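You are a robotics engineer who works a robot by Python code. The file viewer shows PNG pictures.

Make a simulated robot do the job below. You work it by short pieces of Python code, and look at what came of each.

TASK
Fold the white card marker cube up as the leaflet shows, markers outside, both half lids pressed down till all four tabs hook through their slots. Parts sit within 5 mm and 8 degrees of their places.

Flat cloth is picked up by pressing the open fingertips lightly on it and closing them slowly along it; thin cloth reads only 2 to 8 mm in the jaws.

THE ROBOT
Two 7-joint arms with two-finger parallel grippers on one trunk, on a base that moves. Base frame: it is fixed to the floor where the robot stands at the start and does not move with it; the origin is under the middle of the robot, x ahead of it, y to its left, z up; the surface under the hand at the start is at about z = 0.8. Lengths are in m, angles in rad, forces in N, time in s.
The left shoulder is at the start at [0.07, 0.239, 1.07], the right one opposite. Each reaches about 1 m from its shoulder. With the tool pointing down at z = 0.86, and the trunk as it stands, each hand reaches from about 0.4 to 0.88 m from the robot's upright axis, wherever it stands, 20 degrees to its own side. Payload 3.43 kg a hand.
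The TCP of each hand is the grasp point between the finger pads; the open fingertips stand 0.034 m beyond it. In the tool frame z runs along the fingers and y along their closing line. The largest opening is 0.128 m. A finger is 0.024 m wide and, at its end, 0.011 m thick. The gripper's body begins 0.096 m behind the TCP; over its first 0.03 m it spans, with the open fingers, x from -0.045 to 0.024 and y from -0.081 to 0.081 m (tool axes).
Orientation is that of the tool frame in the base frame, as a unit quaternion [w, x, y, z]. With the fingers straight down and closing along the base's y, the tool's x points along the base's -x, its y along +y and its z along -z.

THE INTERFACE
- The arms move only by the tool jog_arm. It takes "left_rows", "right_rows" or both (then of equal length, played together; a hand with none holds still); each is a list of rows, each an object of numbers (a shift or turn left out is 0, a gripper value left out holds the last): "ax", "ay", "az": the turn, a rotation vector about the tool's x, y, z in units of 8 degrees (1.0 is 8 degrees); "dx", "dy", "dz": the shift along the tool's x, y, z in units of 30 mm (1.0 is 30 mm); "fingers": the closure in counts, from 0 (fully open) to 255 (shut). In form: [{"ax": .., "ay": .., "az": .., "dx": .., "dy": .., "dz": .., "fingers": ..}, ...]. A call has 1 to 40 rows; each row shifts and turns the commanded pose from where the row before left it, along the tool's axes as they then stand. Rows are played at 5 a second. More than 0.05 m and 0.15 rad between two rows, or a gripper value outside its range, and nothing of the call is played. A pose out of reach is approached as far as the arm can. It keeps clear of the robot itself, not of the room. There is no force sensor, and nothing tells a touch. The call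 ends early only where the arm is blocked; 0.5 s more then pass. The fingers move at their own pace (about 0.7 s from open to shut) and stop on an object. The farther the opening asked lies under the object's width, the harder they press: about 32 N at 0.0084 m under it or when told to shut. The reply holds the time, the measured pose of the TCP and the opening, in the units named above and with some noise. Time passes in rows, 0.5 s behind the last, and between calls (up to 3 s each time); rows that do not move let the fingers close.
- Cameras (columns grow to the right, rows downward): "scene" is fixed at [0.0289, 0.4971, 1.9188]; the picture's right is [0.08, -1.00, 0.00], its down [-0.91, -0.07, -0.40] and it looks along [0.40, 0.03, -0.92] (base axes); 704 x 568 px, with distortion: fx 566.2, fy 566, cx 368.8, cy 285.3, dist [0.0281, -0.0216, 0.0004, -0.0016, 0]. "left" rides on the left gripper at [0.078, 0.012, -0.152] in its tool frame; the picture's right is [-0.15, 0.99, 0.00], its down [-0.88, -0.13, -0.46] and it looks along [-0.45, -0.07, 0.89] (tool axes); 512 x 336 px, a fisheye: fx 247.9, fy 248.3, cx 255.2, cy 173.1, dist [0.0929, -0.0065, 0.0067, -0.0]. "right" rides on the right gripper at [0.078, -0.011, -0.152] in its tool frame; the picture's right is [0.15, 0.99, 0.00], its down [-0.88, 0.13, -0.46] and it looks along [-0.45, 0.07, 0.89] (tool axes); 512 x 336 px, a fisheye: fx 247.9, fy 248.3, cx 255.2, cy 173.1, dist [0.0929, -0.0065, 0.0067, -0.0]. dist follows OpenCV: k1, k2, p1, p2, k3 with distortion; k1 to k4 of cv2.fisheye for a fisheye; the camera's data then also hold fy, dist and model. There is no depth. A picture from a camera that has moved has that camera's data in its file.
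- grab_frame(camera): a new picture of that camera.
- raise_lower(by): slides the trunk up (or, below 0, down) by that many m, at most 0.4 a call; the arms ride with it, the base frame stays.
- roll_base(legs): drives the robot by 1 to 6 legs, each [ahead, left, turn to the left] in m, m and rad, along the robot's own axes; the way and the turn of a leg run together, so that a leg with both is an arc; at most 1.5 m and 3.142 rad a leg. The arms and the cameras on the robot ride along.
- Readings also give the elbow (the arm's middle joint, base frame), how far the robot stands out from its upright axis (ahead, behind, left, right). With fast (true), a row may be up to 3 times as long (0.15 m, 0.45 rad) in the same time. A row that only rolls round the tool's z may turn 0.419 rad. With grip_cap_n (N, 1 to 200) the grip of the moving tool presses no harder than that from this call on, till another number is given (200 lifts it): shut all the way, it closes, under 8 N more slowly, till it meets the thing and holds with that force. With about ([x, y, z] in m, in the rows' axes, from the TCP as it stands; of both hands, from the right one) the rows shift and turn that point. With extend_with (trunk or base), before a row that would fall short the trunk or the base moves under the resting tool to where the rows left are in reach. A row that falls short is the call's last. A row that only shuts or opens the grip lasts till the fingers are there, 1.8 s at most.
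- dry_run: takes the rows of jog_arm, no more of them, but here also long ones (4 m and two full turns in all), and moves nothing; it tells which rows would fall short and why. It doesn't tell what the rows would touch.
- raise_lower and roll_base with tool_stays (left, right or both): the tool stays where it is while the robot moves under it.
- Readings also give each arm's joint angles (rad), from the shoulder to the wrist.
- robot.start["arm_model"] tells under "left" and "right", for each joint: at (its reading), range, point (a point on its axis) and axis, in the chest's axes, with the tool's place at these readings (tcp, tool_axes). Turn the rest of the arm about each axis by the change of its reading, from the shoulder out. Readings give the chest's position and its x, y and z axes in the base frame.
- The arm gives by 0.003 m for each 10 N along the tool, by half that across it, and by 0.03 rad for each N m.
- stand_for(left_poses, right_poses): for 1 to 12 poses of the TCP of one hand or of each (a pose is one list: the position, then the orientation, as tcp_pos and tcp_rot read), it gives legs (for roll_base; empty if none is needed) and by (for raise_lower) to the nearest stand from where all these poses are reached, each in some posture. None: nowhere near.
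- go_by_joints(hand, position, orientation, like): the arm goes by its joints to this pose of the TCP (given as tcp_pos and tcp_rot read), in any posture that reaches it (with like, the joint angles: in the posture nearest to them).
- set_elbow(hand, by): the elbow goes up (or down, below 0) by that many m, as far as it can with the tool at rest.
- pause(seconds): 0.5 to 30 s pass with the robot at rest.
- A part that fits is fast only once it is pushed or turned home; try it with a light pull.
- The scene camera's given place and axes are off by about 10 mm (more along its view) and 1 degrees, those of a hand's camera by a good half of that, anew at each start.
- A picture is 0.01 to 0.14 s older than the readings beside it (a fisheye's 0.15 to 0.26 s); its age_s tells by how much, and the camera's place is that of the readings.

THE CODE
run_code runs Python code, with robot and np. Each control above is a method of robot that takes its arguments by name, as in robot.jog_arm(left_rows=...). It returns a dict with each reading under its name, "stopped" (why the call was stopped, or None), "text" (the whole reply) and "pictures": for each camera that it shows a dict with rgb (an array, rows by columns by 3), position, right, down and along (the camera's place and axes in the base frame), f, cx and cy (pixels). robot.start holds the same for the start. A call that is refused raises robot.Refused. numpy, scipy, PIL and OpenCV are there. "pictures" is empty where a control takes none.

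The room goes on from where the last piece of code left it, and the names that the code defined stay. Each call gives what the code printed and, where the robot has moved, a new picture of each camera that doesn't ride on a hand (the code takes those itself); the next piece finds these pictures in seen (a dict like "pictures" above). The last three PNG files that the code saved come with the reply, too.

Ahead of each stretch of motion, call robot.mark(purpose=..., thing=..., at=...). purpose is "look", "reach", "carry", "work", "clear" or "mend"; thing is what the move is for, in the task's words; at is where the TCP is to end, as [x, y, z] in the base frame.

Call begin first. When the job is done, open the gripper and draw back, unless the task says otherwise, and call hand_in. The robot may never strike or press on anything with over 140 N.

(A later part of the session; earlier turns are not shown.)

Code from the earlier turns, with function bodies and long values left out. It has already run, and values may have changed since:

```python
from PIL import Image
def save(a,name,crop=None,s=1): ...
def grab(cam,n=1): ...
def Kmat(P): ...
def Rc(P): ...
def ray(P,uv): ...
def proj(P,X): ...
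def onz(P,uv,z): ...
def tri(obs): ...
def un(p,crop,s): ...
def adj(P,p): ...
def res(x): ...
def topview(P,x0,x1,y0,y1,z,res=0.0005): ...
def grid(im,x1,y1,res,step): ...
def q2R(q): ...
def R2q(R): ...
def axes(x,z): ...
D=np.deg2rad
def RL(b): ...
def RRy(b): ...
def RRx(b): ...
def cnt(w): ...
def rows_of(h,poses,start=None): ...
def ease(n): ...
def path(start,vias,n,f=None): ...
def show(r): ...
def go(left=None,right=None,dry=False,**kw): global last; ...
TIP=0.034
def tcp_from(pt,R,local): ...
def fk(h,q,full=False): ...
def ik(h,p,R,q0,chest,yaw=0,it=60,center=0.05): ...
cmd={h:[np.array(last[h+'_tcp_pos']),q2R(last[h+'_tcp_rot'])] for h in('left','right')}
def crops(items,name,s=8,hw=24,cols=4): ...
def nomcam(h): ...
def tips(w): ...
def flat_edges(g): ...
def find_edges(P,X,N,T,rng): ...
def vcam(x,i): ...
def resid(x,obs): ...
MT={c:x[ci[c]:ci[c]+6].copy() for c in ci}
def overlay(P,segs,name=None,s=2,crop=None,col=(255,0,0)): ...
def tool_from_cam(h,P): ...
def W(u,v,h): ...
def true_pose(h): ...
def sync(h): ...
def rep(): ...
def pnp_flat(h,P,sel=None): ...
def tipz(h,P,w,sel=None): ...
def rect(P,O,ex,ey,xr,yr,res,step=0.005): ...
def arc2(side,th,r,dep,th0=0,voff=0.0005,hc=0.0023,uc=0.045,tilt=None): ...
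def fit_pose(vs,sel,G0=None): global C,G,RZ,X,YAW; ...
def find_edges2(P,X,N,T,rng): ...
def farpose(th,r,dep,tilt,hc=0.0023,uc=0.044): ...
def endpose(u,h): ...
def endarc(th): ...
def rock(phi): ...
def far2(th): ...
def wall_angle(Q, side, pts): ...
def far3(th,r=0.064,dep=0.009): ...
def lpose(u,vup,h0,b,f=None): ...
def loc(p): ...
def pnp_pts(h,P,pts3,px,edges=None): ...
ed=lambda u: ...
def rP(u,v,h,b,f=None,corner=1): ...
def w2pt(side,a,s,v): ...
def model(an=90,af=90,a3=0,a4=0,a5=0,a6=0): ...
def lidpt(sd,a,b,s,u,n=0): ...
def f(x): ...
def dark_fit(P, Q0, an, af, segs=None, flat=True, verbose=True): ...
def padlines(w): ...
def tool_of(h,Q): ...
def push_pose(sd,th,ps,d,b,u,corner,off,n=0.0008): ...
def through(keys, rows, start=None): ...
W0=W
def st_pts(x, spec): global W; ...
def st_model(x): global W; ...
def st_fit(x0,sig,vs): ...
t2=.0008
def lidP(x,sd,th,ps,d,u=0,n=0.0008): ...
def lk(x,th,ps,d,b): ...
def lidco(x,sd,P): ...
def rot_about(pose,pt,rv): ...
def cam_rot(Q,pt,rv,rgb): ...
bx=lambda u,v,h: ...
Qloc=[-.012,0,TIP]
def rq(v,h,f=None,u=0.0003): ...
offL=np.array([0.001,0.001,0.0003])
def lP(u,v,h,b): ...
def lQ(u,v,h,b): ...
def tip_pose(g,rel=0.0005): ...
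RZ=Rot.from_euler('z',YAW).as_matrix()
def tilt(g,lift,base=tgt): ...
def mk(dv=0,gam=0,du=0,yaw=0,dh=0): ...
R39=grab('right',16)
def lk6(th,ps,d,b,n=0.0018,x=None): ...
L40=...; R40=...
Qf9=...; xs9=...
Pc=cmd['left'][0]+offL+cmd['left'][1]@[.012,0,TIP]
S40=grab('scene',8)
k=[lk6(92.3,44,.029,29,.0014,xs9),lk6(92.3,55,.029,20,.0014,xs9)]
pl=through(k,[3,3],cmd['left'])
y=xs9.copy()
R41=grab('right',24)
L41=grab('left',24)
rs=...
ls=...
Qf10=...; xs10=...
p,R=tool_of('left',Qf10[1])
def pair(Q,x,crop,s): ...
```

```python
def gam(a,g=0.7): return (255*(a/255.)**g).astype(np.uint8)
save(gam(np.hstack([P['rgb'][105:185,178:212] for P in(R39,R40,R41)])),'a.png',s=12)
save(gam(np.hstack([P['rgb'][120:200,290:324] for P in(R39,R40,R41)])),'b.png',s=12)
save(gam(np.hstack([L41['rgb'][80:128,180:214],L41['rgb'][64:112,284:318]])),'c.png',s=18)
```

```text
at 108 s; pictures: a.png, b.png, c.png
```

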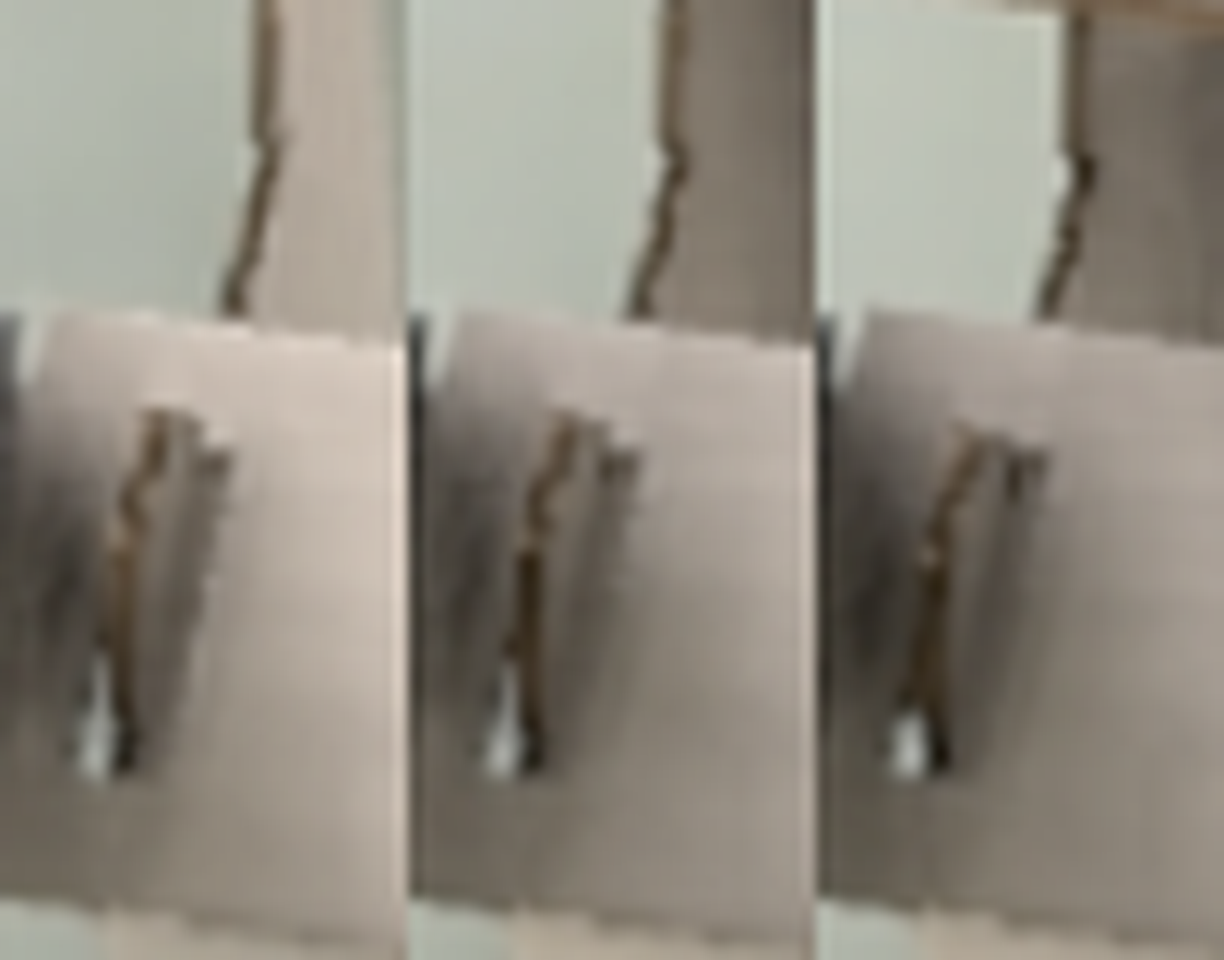

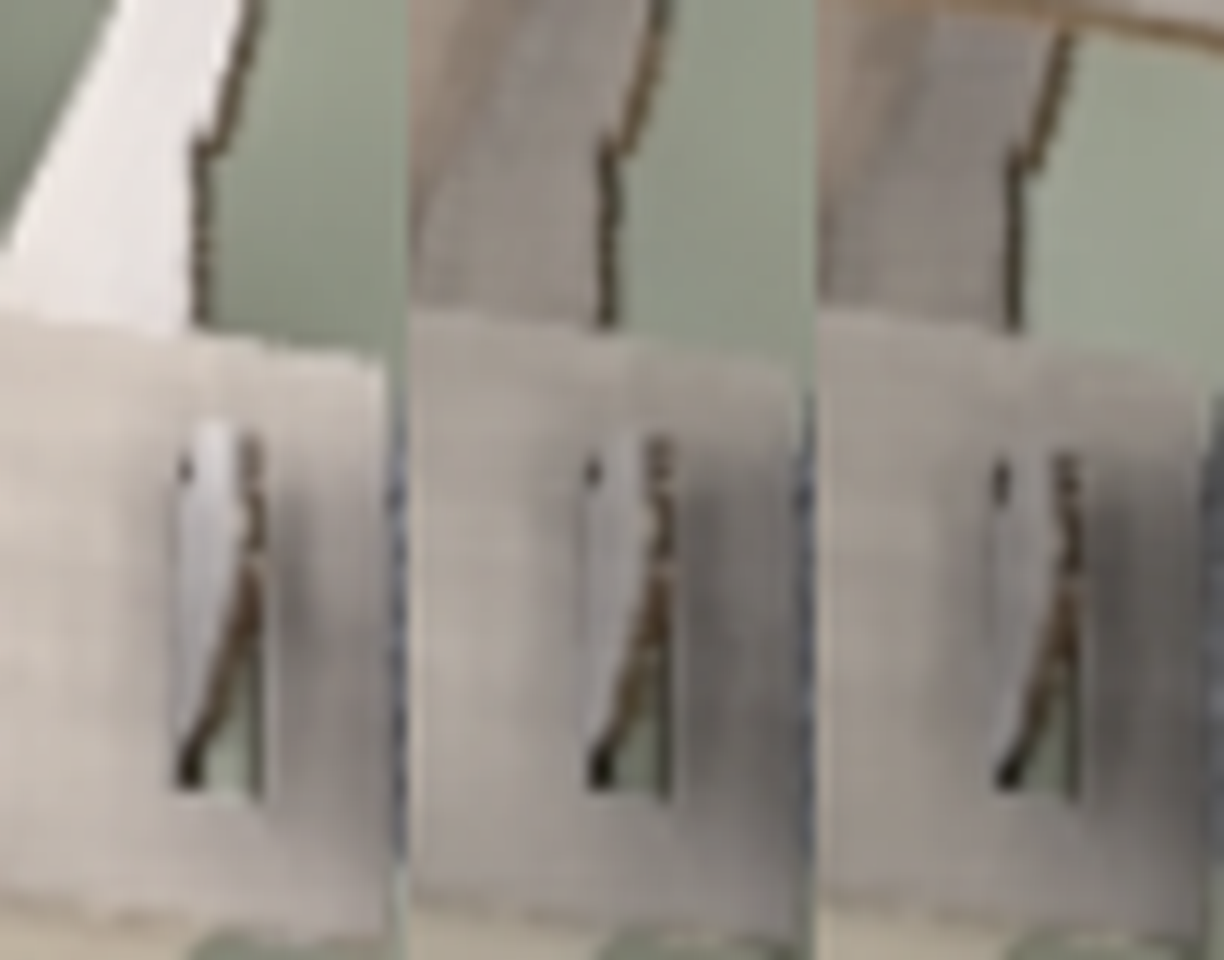

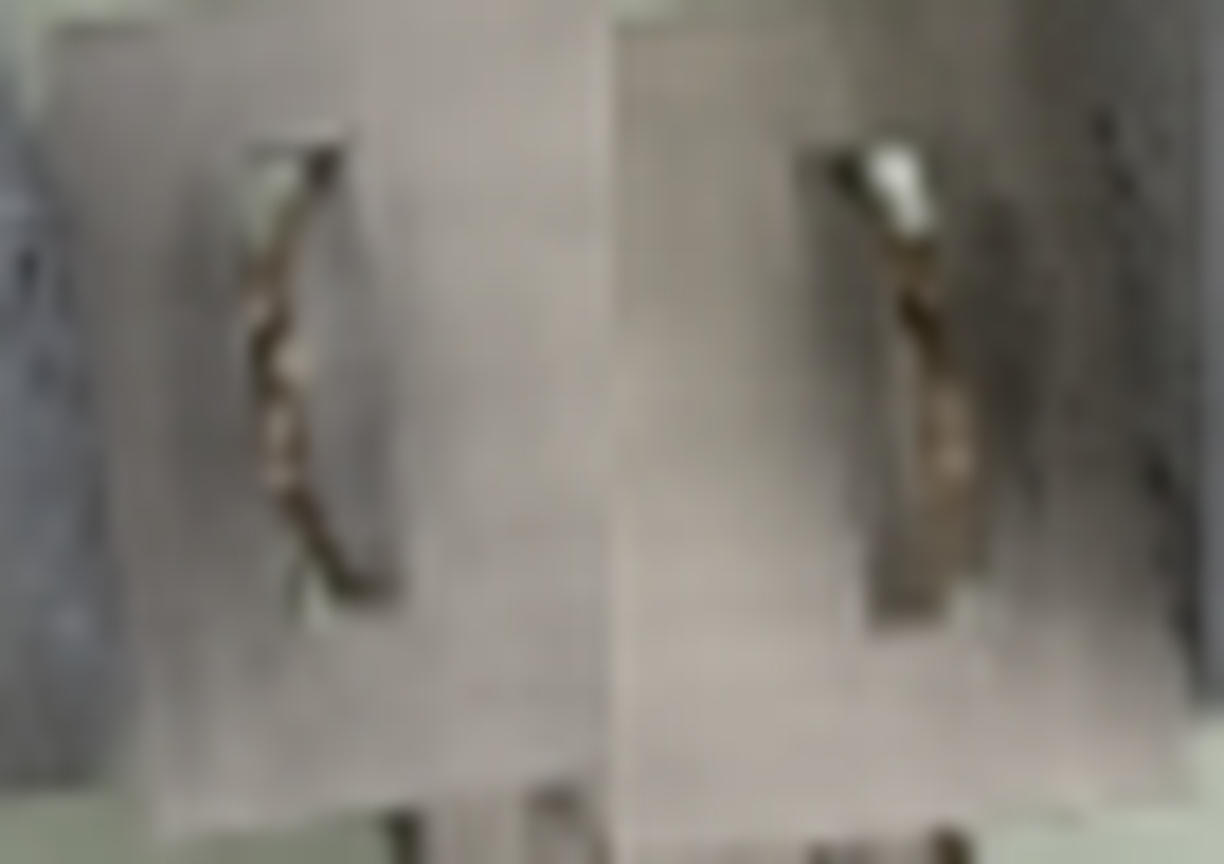

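```python
Pc=cmd['left'][0]+cmd['left'][1]@[.012,0,TIP]; dP=0.028
off6=lidP(xs10,1,xs10[8],xs10[9],dP)-Pc; off6[0]=0; print(off6)
def lk7(x,th,ps,b,dz=0):
    R=RZ@RL(b); P=lidP(x,1,th,ps,dP)-off6+[0,0,dz]; P[0]=Pc[0]
    return tcp_from(P,R,[.012,0,TIP]),R
xa=xs10.copy(); xa[1]=-0.25; xb=xs10.copy(); xb[1]=0
xa[0]-=0.0004; xb[0]-=0.0008
k=[lk7(xa,92.1,64,14),lk7(xb,92.1,77,6),lk7(xb,92.1,87.9,0,-0.0006)]
pl=through(k,[3,3,4],cmd['left'])
h4=W0(0,-.0447,.0908); r0=(cmd['right'][0].copy(),cmd['right'][1].copy())
def rl4(rot,dv,dz):
    p,R,_=rot_about(r0,h4,RZ[:,0]*D(-rot)); return p+RZ@[0,dv,dz],R,None
pr=[rl4(0,0,0)]*3+[rl4(2.0*min(1,1.6*t),-0.0025*max(0,(t-.3)/.7),-0.0003*t) for t in ease(7)]
for (p,R,_),(q,_2,_3) in zip(pl,pr): print(np.round(loc(p+off6+R@[.012,0,TIP])*1e3,1),np.round(loc(q)*1e3,1))
r=go(pl,pr,dry=True)
if 'short' not in r['text']:
    robot.mark(purpose='work',thing='marker cube: press lid 6 down over the tabs',at=[float(v) for v in pl[-1][0]])
    r=go(pl,pr); rep()
    y=xb.copy(); y[8:10]=92.1,87.9; y[6:8]=91,89
    R42=grab('right',12); L42=grab('left',12)
    overlay(adj(R42,MT['right']),st_model(y),'a.png',7,(160,65,350,205)); save(gam(L42['rgb']),'b.png',(150,70,360,210),6); save(gam(R42['rgb']),'c.png',(160,65,350,205),7)
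```

```text
[0.     0.0006 0.001 ]
[ -0.8  14.  106.9] [  0.5 -39.3 109.9]
[ -0.8  12.6 105. ] [  0.5 -39.3 109.9]
[ -0.7  11.4 103.1] [  0.5 -39.3 109.9]
[ -0.7  10.5 100.9] [  0.5 -39.2 109.9]
[-0.7  9.7 98.8] [  0.5 -39.1 109.8]
[-0.7  9.4 96.8] [  0.5 -39.3 109.7]
[-0.7  8.9 95.3] [  0.5 -39.7 109.6]
[-0.7  8.5 93.8] [  0.5 -40.3 109.5]
[-0.7  8.4 92.3] [  0.5 -40.9 109.5]
[-0.7  8.7 90.9] [  0.5 -41.2 109.4]
every row is in reach
left [0.4583 0.3344 0.9246] err mm [ 2.7 -2.7  0.6] rot err deg [ 0.16 -0.16  0.33] w 0.0 j [2.101, 0.463, -2.054, 1.878, 1.967, -1.237, 2.791] elb [0.3151, 0.6287, 1.2602]
right [0.4564 0.2743 0.9076] err mm [ 0.8 -1.4 -1.8] rot err deg [ 0.41 -0.6   0.52] w 0.113 j [1.595, 0.578, -1.627, 1.927, -1.325, 0.703, -0.333] elb [0.3428, -0.2248, 1.0808]
t 110.3 stopped None chest [-0.0989, 0.2253, 1.075]
left cam-derived [0.4584 0.3328 0.9277] err mm [ 2.8  -4.29  3.72] rot [ 0.06 -0.02  0.15] tips z [0.8937 0.8937 0.8937 0.8937]
right cam-derived [0.4547 0.2742 0.9093] err mm [-0.86 -1.58 -0.18] rot [ 0.71 -0.62  0.52] tips z [0.8956 0.8776 0.8961 0.8781]
at 110 s; pictures: scene, a.png, b.png, c.png
```

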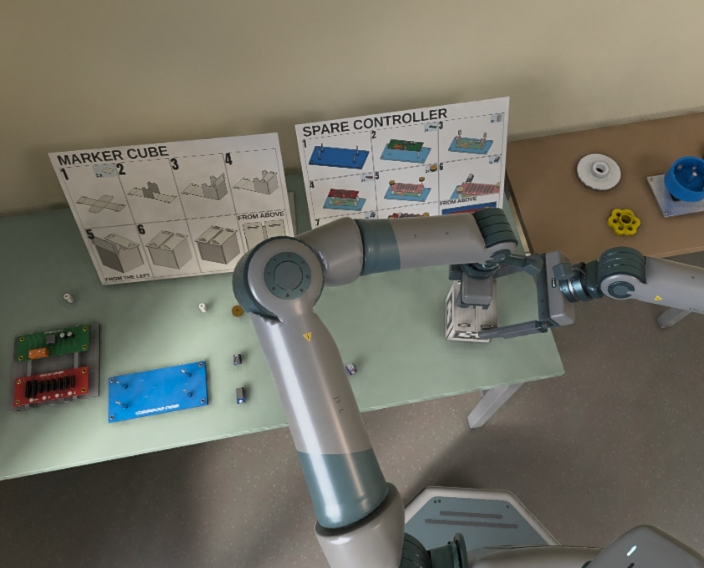

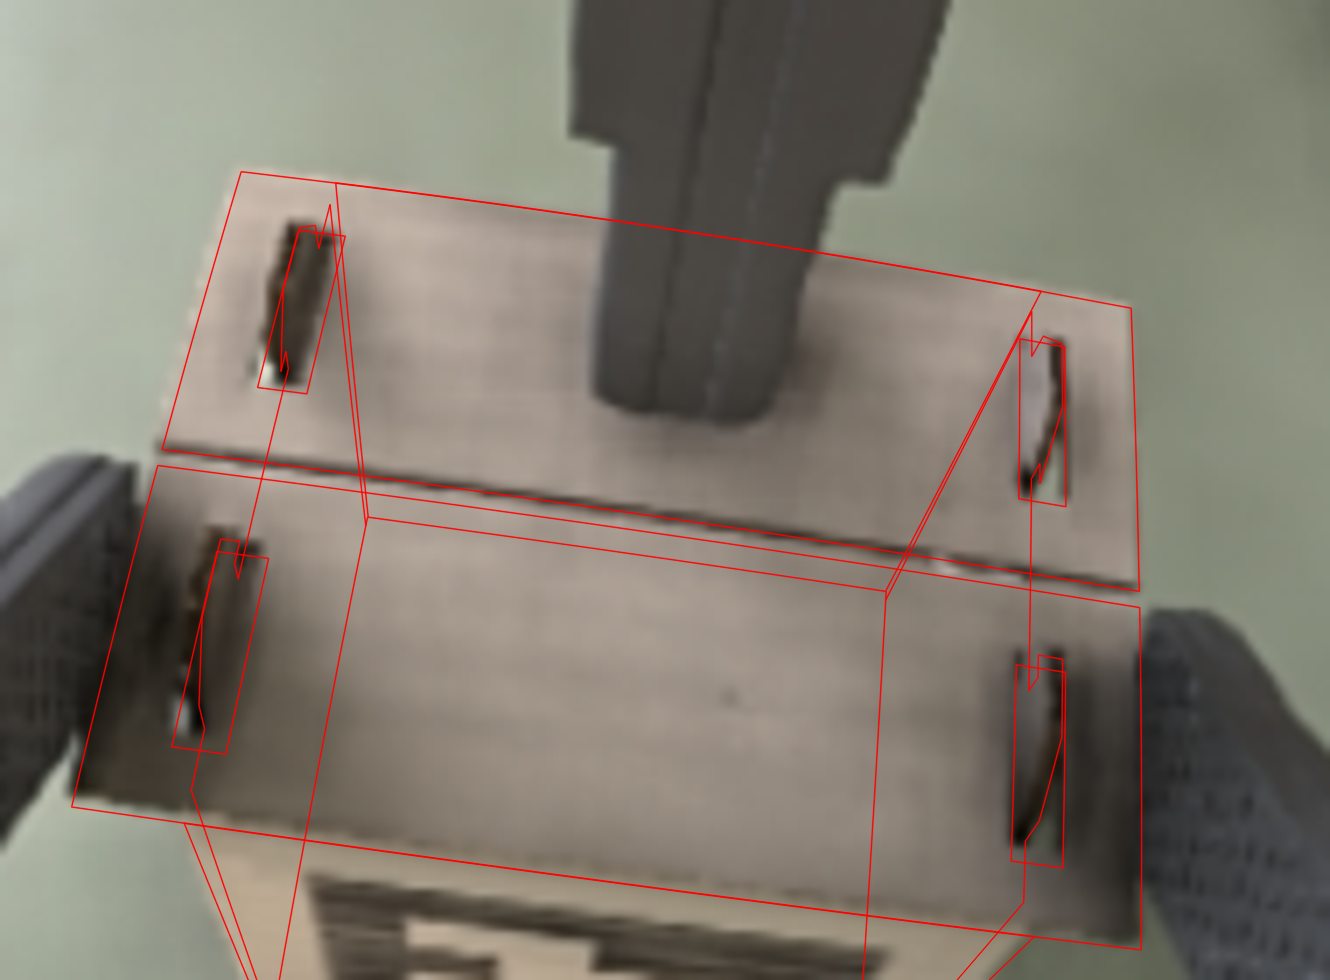

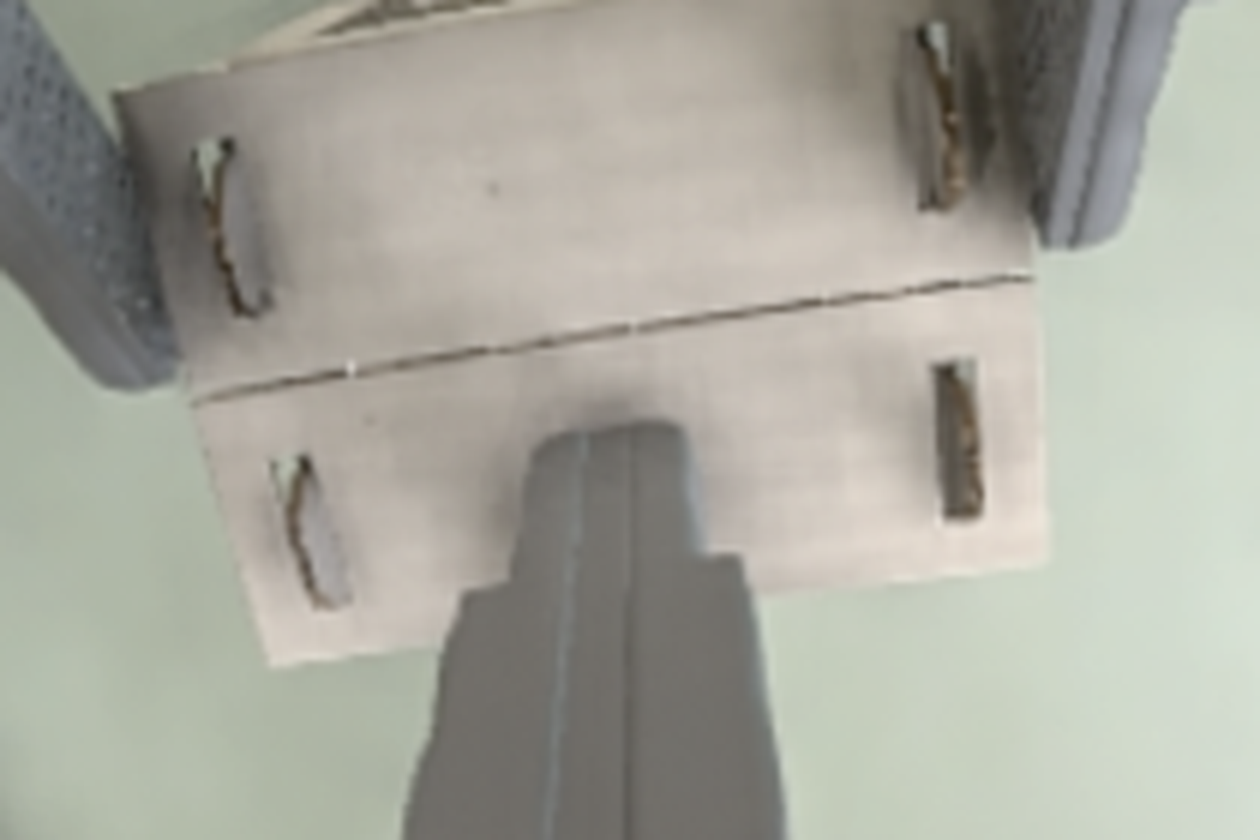

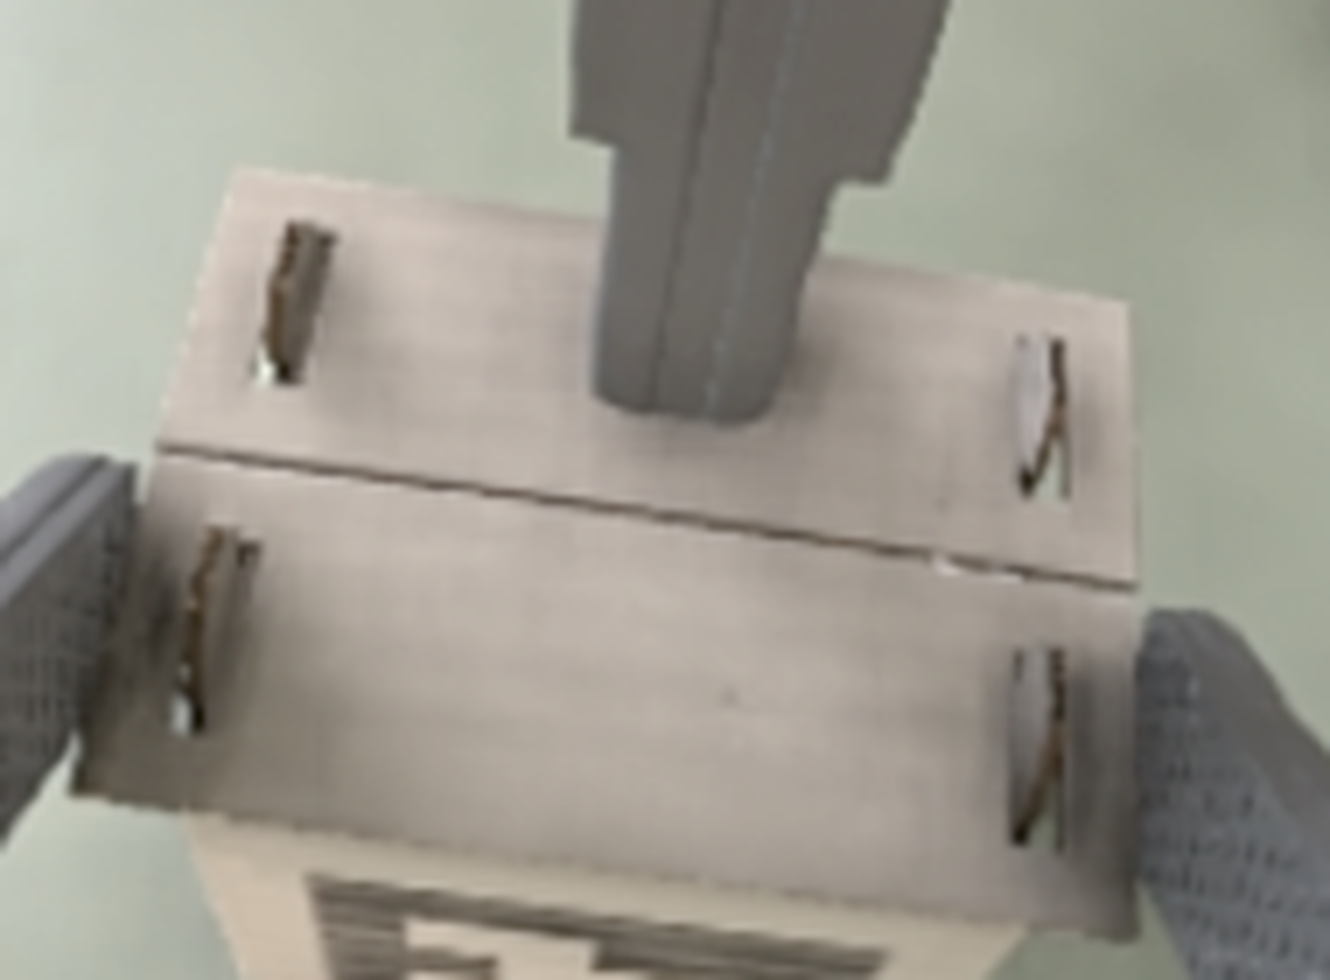

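```python
R42=grab('right',24); L42=grab('left',24); rep(); rep()
save(gam(np.hstack([P['rgb'][120:190,166:206] for P in(R39,R41,R42)])),'a.png',s=11)
save(gam(np.hstack([P['rgb'][140:208,292:332] for P in(R39,R41,R42)])),'b.png',s=11)
save(gam(np.hstack([L42['rgb'][82:184,168:214],L42['rgb'][66:168,290:336]])),'c.png',s=11)
```

```text
left cam-derived [0.4584 0.3328 0.9277] err mm [ 2.8  -4.29  3.72] rot [ 0.06 -0.02  0.15] tips z [0.8937 0.8937 0.8937 0.8937]
right cam-derived [0.4547 0.2742 0.9093] err mm [-0.86 -1.58 -0.18] rot [ 0.71 -0.62  0.52] tips z [0.8956 0.8776 0.8961 0.8781]
left cam-derived [0.4584 0.3328 0.9277] err mm [ 2.8  -4.29  3.72] rot [ 0.06 -0.02  0.15] tips z [0.8937 0.8937 0.8937 0.8937]
right cam-derived [0.4547 0.2742 0.9093] err mm [-0.86 -1.58 -0.18] rot [ 0.71 -0.62  0.52] tips z [0.8956 0.8776 0.8961 0.8781]
at 110 s; pictures: a.png, b.png, c.png
```

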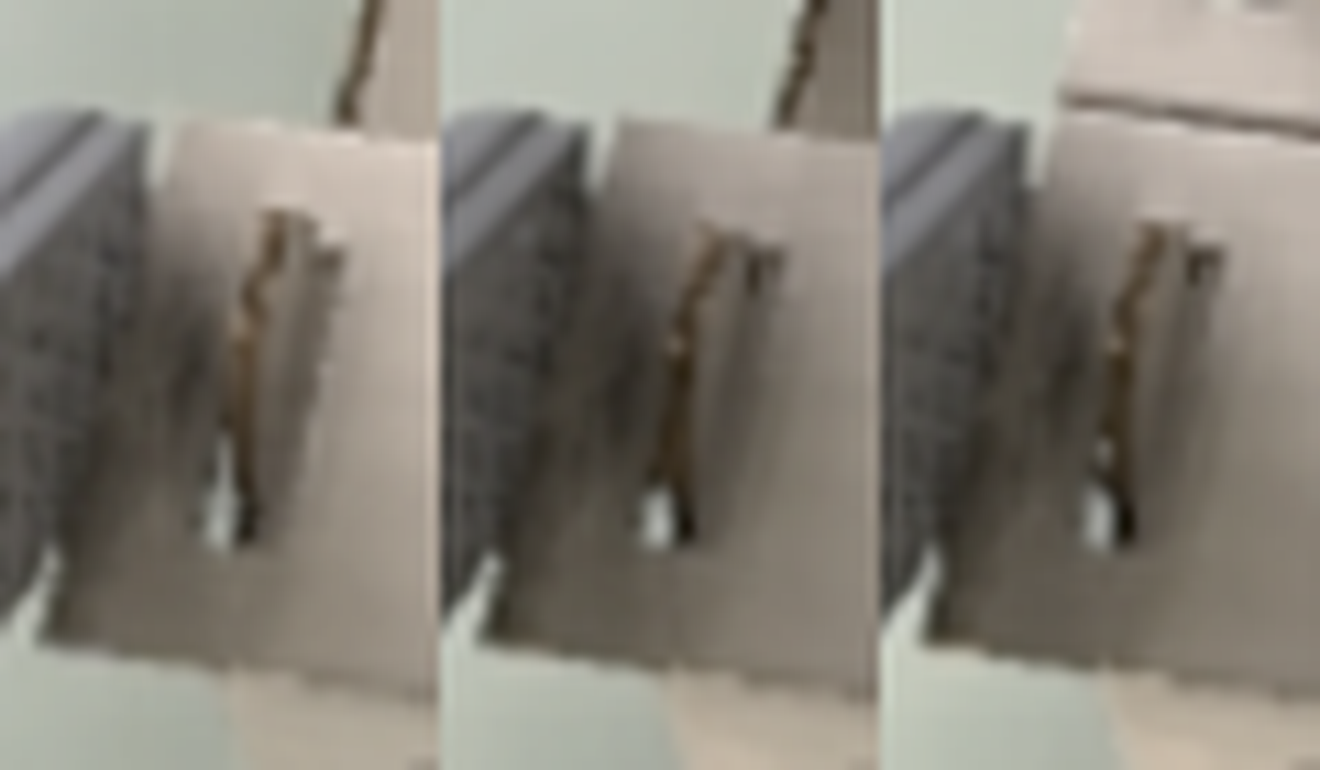

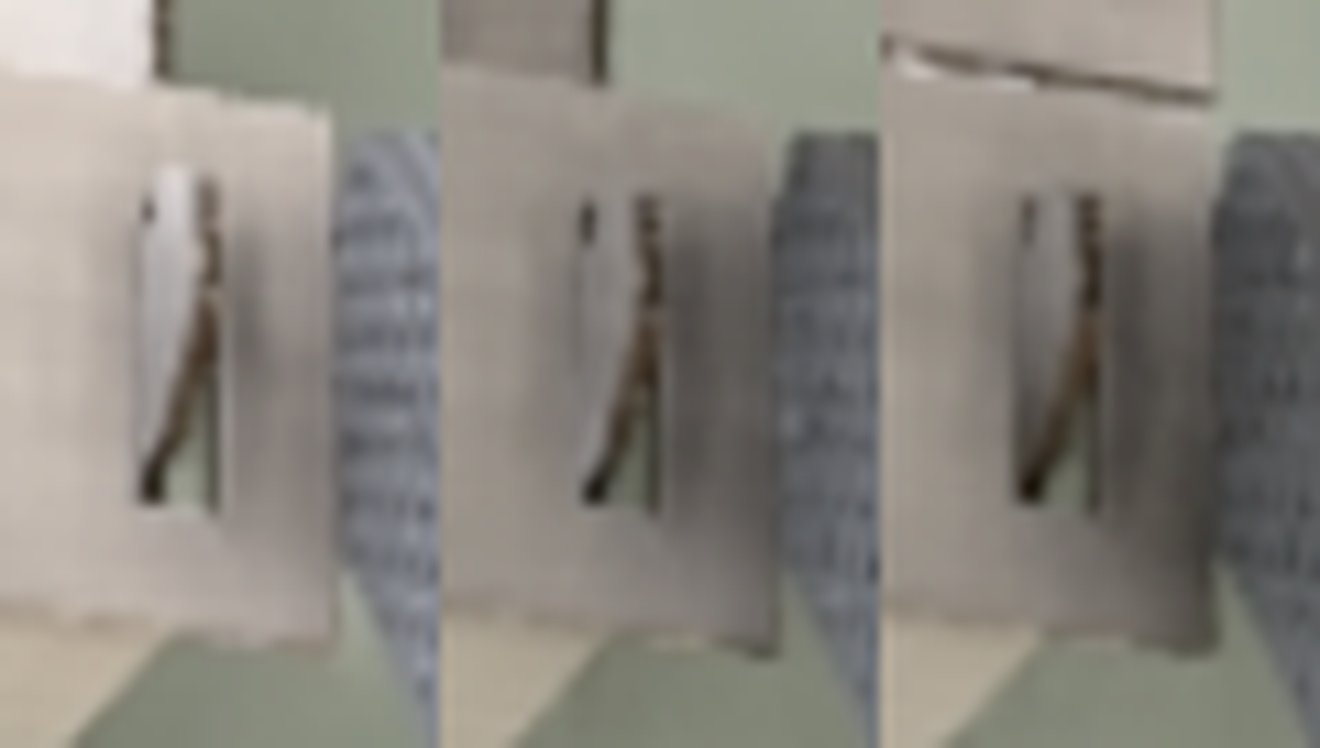

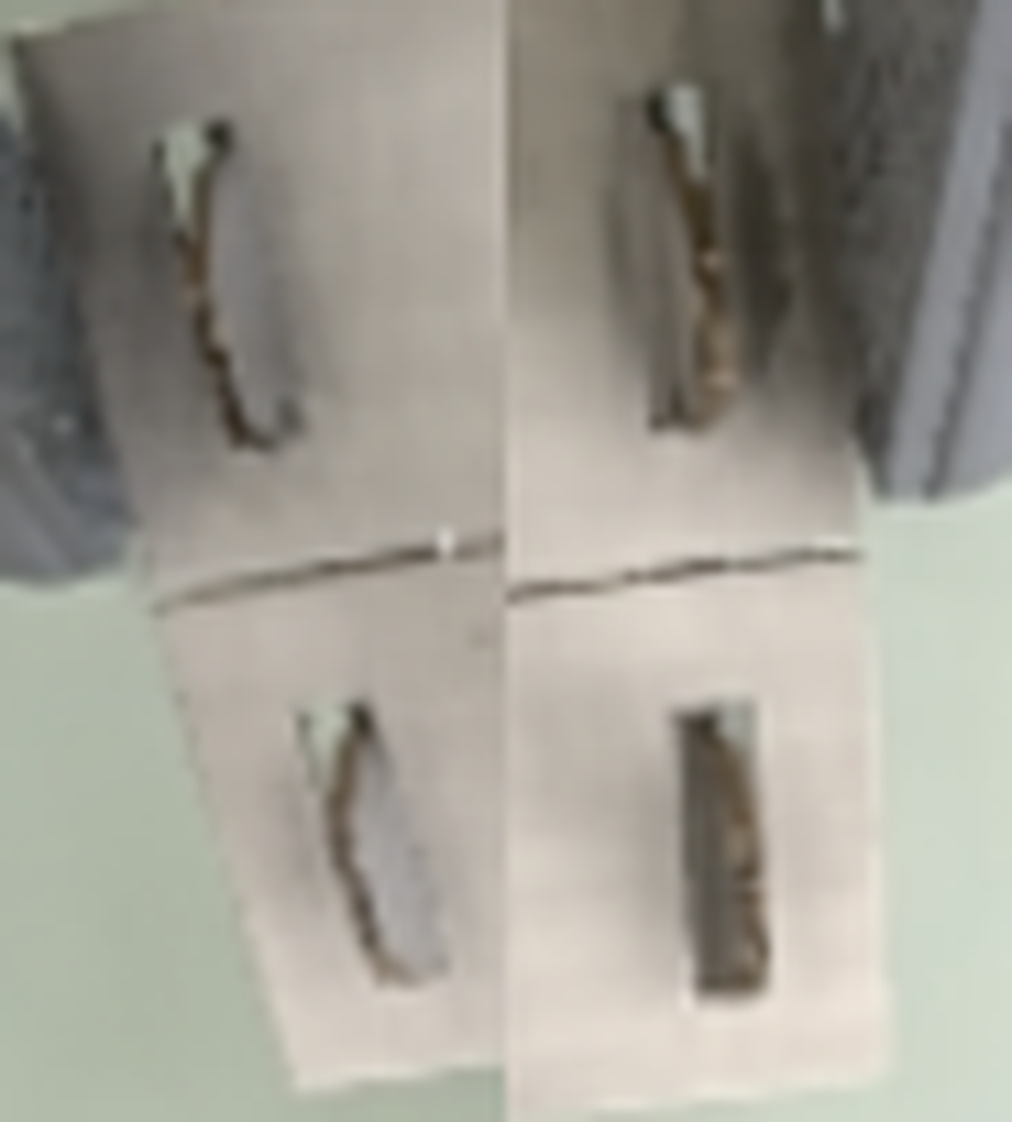

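```python
p0,R0_=cmd['left']; q0,Rq=cmd['right']
pl=[(p0+RZ@np.array(d),R0_,None) for d in([0,.0004,.0008],[0,.0012,.0016],[0,.0022,.0021],[0,.0032,.0022],[0,.0038,.0022])]
pr=[(q0+RZ@np.array([0,-d,0]),Rq,None) for d in(.0006,.0014,.0022,.0028,.0030)]
robot.mark(purpose='work',thing='marker cube: seat both lids under the hooks of the four tabs',at=[float(v) for v in pl[-1][0]])
r=go(pl,pr); rep()
R43=grab('right',16); L43=grab('left',16)
save(gam(L43['rgb']),'a.png',(150,60,360,210),6); save(gam(R43['rgb']),'b.png',(160,55,350,205),7)
save(gam(np.hstack([np.hstack([P['rgb'][80:180,174:214] for P in(R42,R43)]),np.hstack([P['rgb'][96:196,288:328] for P in(R42,R43)])])),'c.png',s=9)
```

```text
left [0.4584 0.3377 0.9272] err mm [ 2.7 -3.2  1. ] rot err deg [-0.   -0.16  0.49] w 0.0 j [2.103, 0.469, -2.054, 1.88, 1.967, -1.239, 2.787] elb [0.3133, 0.6335, 1.2631]
right [0.4562 0.2717 0.9088] err mm [ 0.7 -1.  -0.6] rot err deg [ 0.59 -0.49  0.66] w 0.113 j [1.593, 0.585, -1.623, 1.929, -1.318, 0.709, -0.344] elb [0.3403, -0.2272, 1.0814]
t 111.6 stopped None chest [-0.0987, 0.2254, 1.0749]
left cam-derived [0.4579 0.338  0.9271] err mm [ 2.14 -2.88  0.97] rot [ 0.02 -0.07  0.22] tips z [0.8931 0.8931 0.8931 0.8931]
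right cam-derived [0.4533 0.2724 0.91  ] err mm [-2.2  -0.32  0.57] rot [ 0.69 -0.5   0.68] tips z [0.8965 0.8784 0.8967 0.8787]
at 112 s; pictures: scene, a.png, b.png, c.png
```

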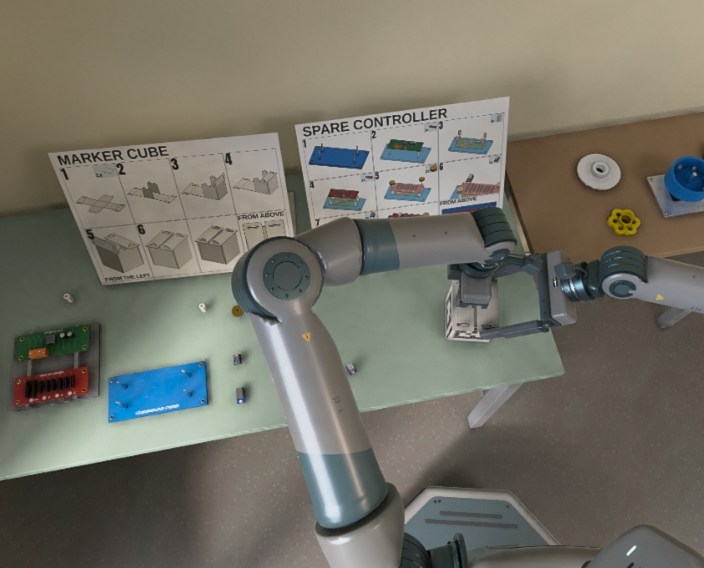

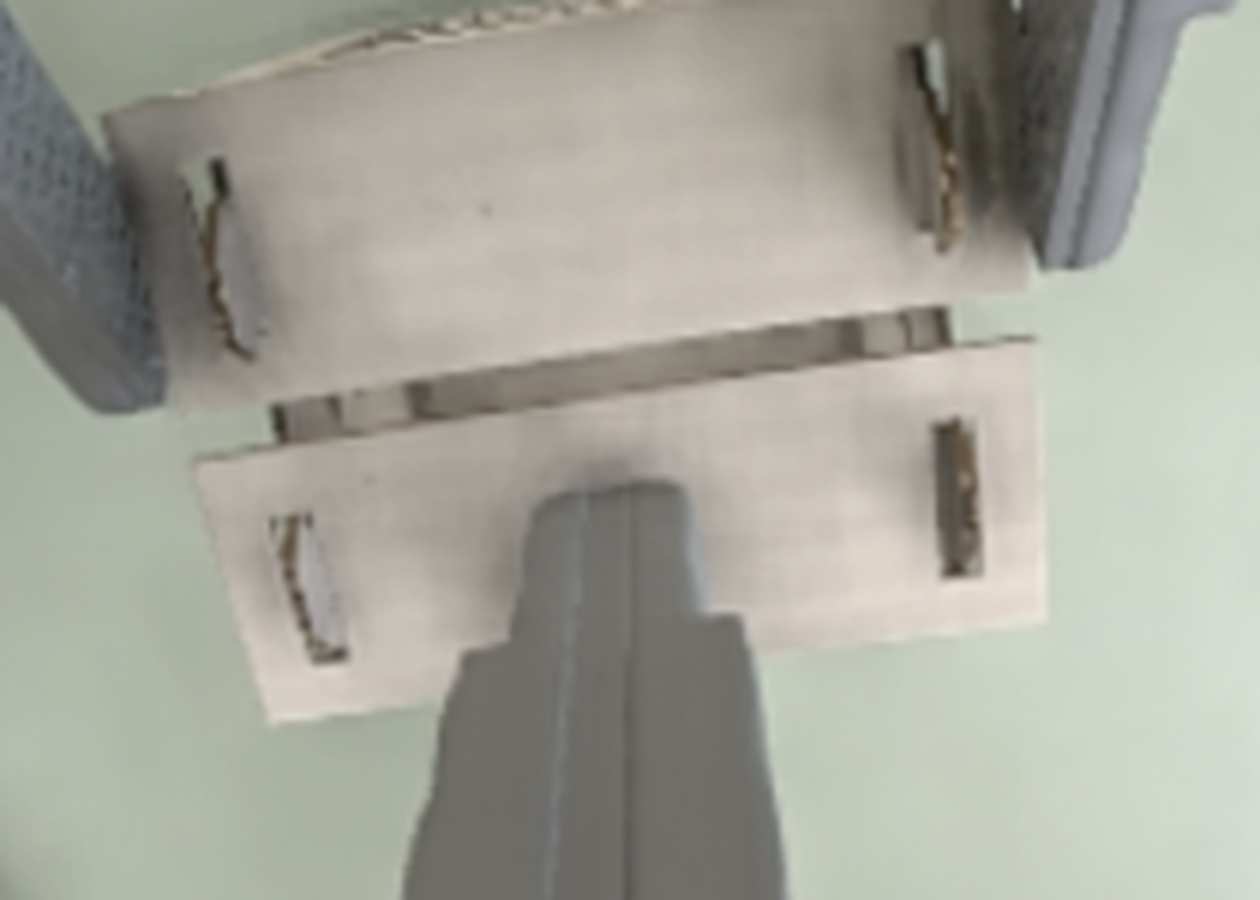

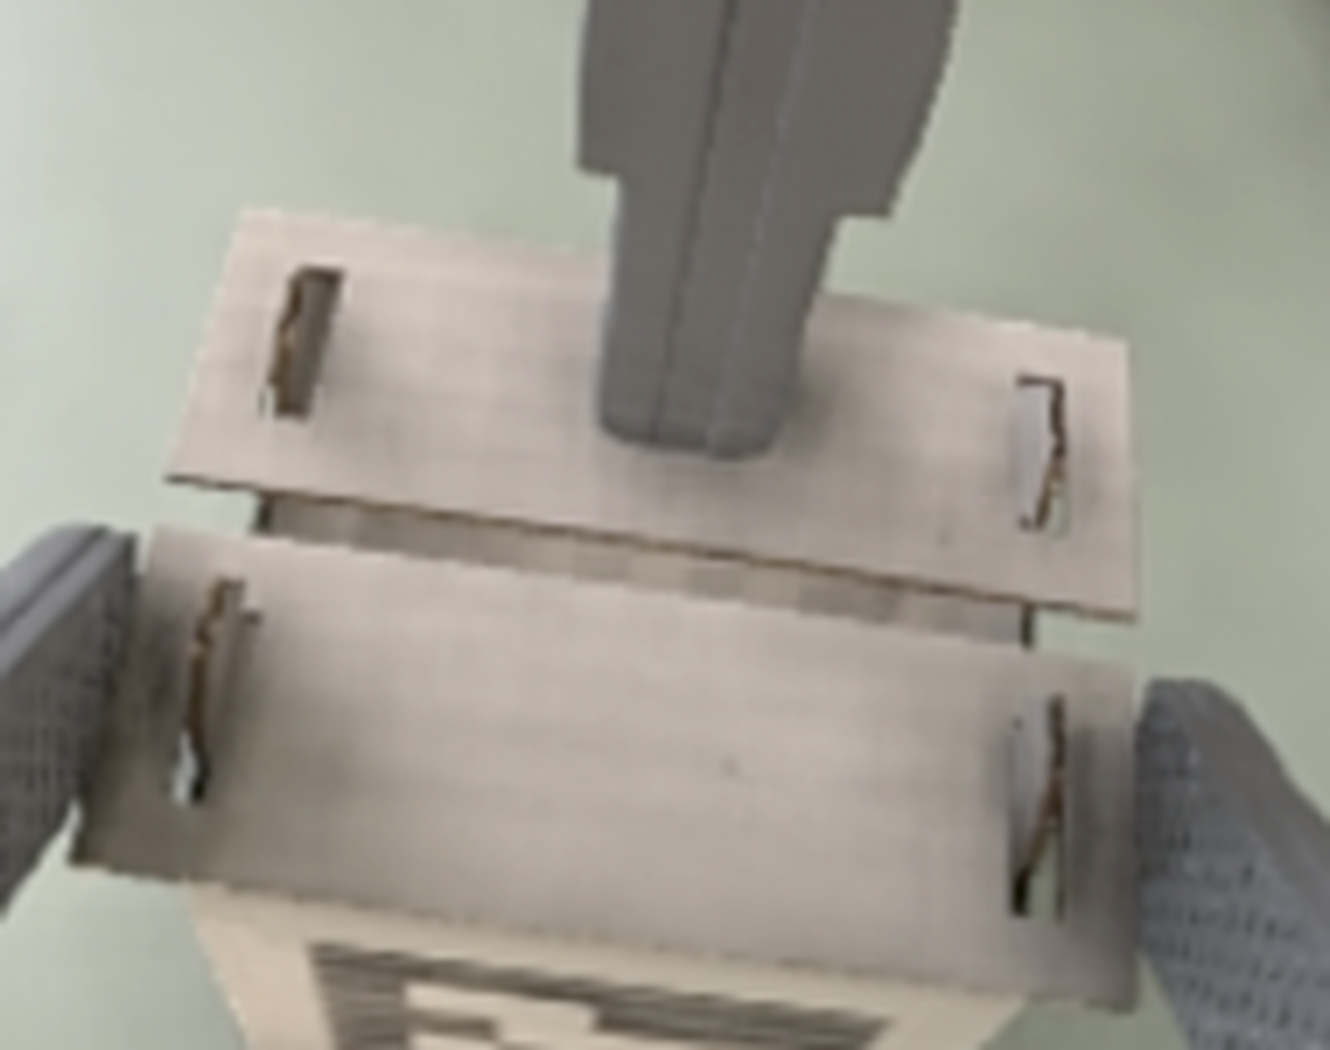

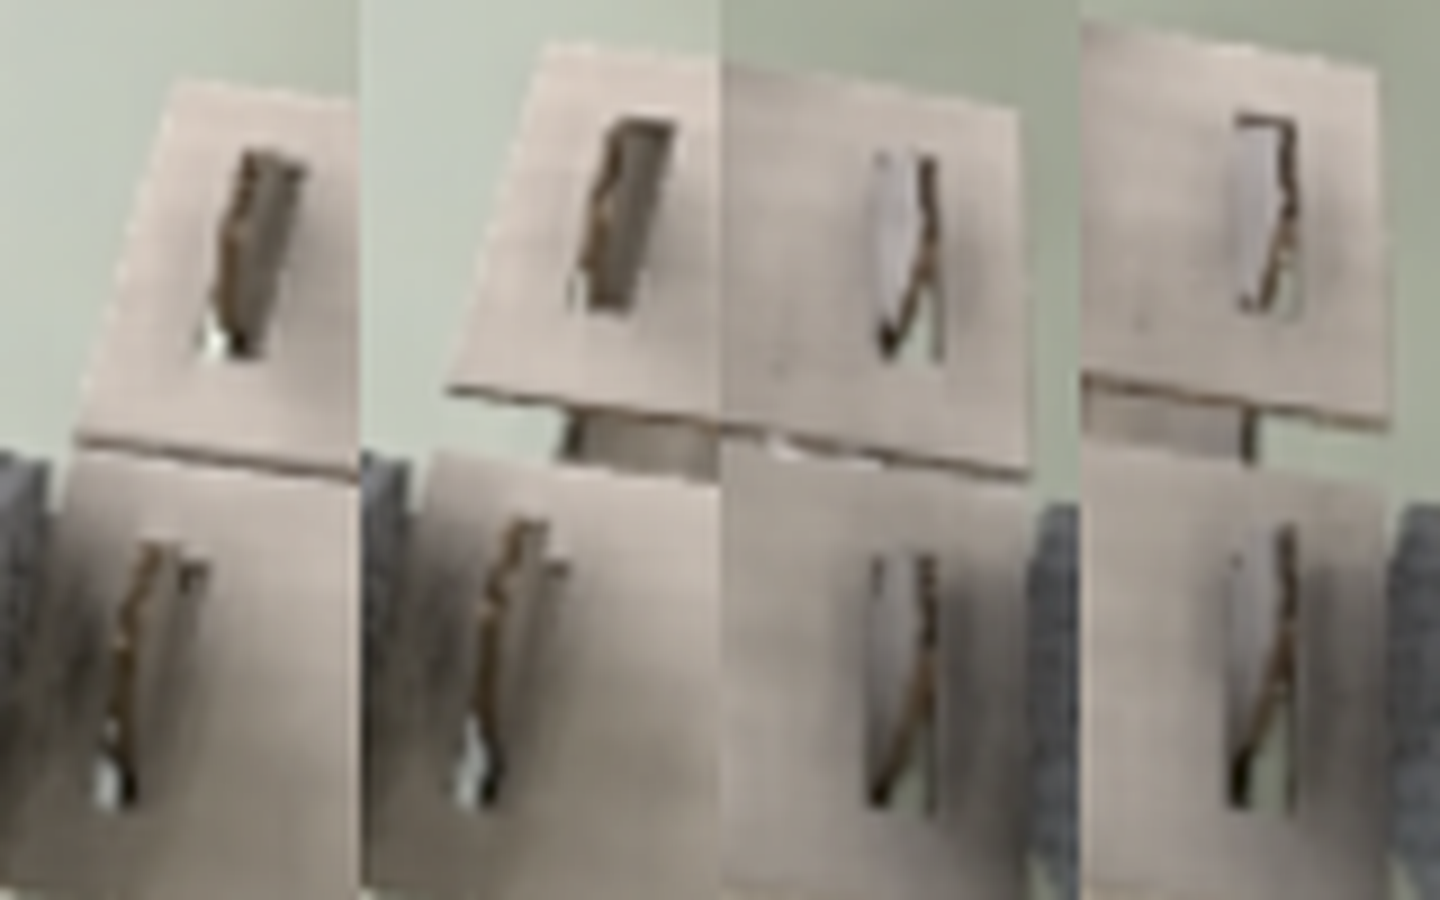

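```python
p0,R0_=cmd['left']
pl=[(p0+RZ@np.array(d),R0_,None) for d in([0,.0012,.0002],[0,.0024,.0003],[0,.0032,.0003])]
robot.mark(purpose='work',thing='marker cube: seat lid 6 fully under the hooks of its tabs',at=[float(v) for v in pl[-1][0]])
r=go(pl,None); rep()
R44=grab('right',16); L44=grab('left',16)
save(gam(L44['rgb']),'a.png',(150,55,360,205),6); save(gam(R44['rgb']),'b.png',(160,55,350,205),7)
save(gam(np.hstack([np.hstack([P['rgb'][80:180,174:214] for P in(R43,R44)]),np.hstack([P['rgb'][96:196,288:328] for P in(R43,R44)])])),'c.png',s=9)
```

```text
left [0.4578 0.3422 0.9261] err mm [ 2.  -1.9 -0.4] rot err deg [ 0.08 -0.08  0.49] w 0.0 j [2.105, 0.48, -2.056, 1.885, 1.965, -1.241, 2.782] elb [0.3118, 0.6361, 1.2624]
right [0.4561 0.2716 0.9089] err mm [ 0.6 -1.1 -0.5] rot err deg [ 0.41 -0.6   0.52] w 0.113 j [1.595, 0.585, -1.625, 1.93, -1.321, 0.707, -0.339] elb [0.3403, -0.2272, 1.0814]
t 112.5 stopped None chest [-0.0987, 0.2254, 1.0749]
left cam-derived [0.4573 0.3403 0.9267] err mm [ 1.57 -3.77  0.23] rot [-0.02 -0.11  0.32] tips z [0.8927 0.8927 0.8927 0.8927]
right cam-derived [0.4532 0.2724 0.9101] err mm [-2.36 -0.35  0.63] rot [ 0.65 -0.51  0.56] tips z [0.8965 0.8785 0.8968 0.8788]
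at 112 s; pictures: scene, a.png, b.png, c.png
```

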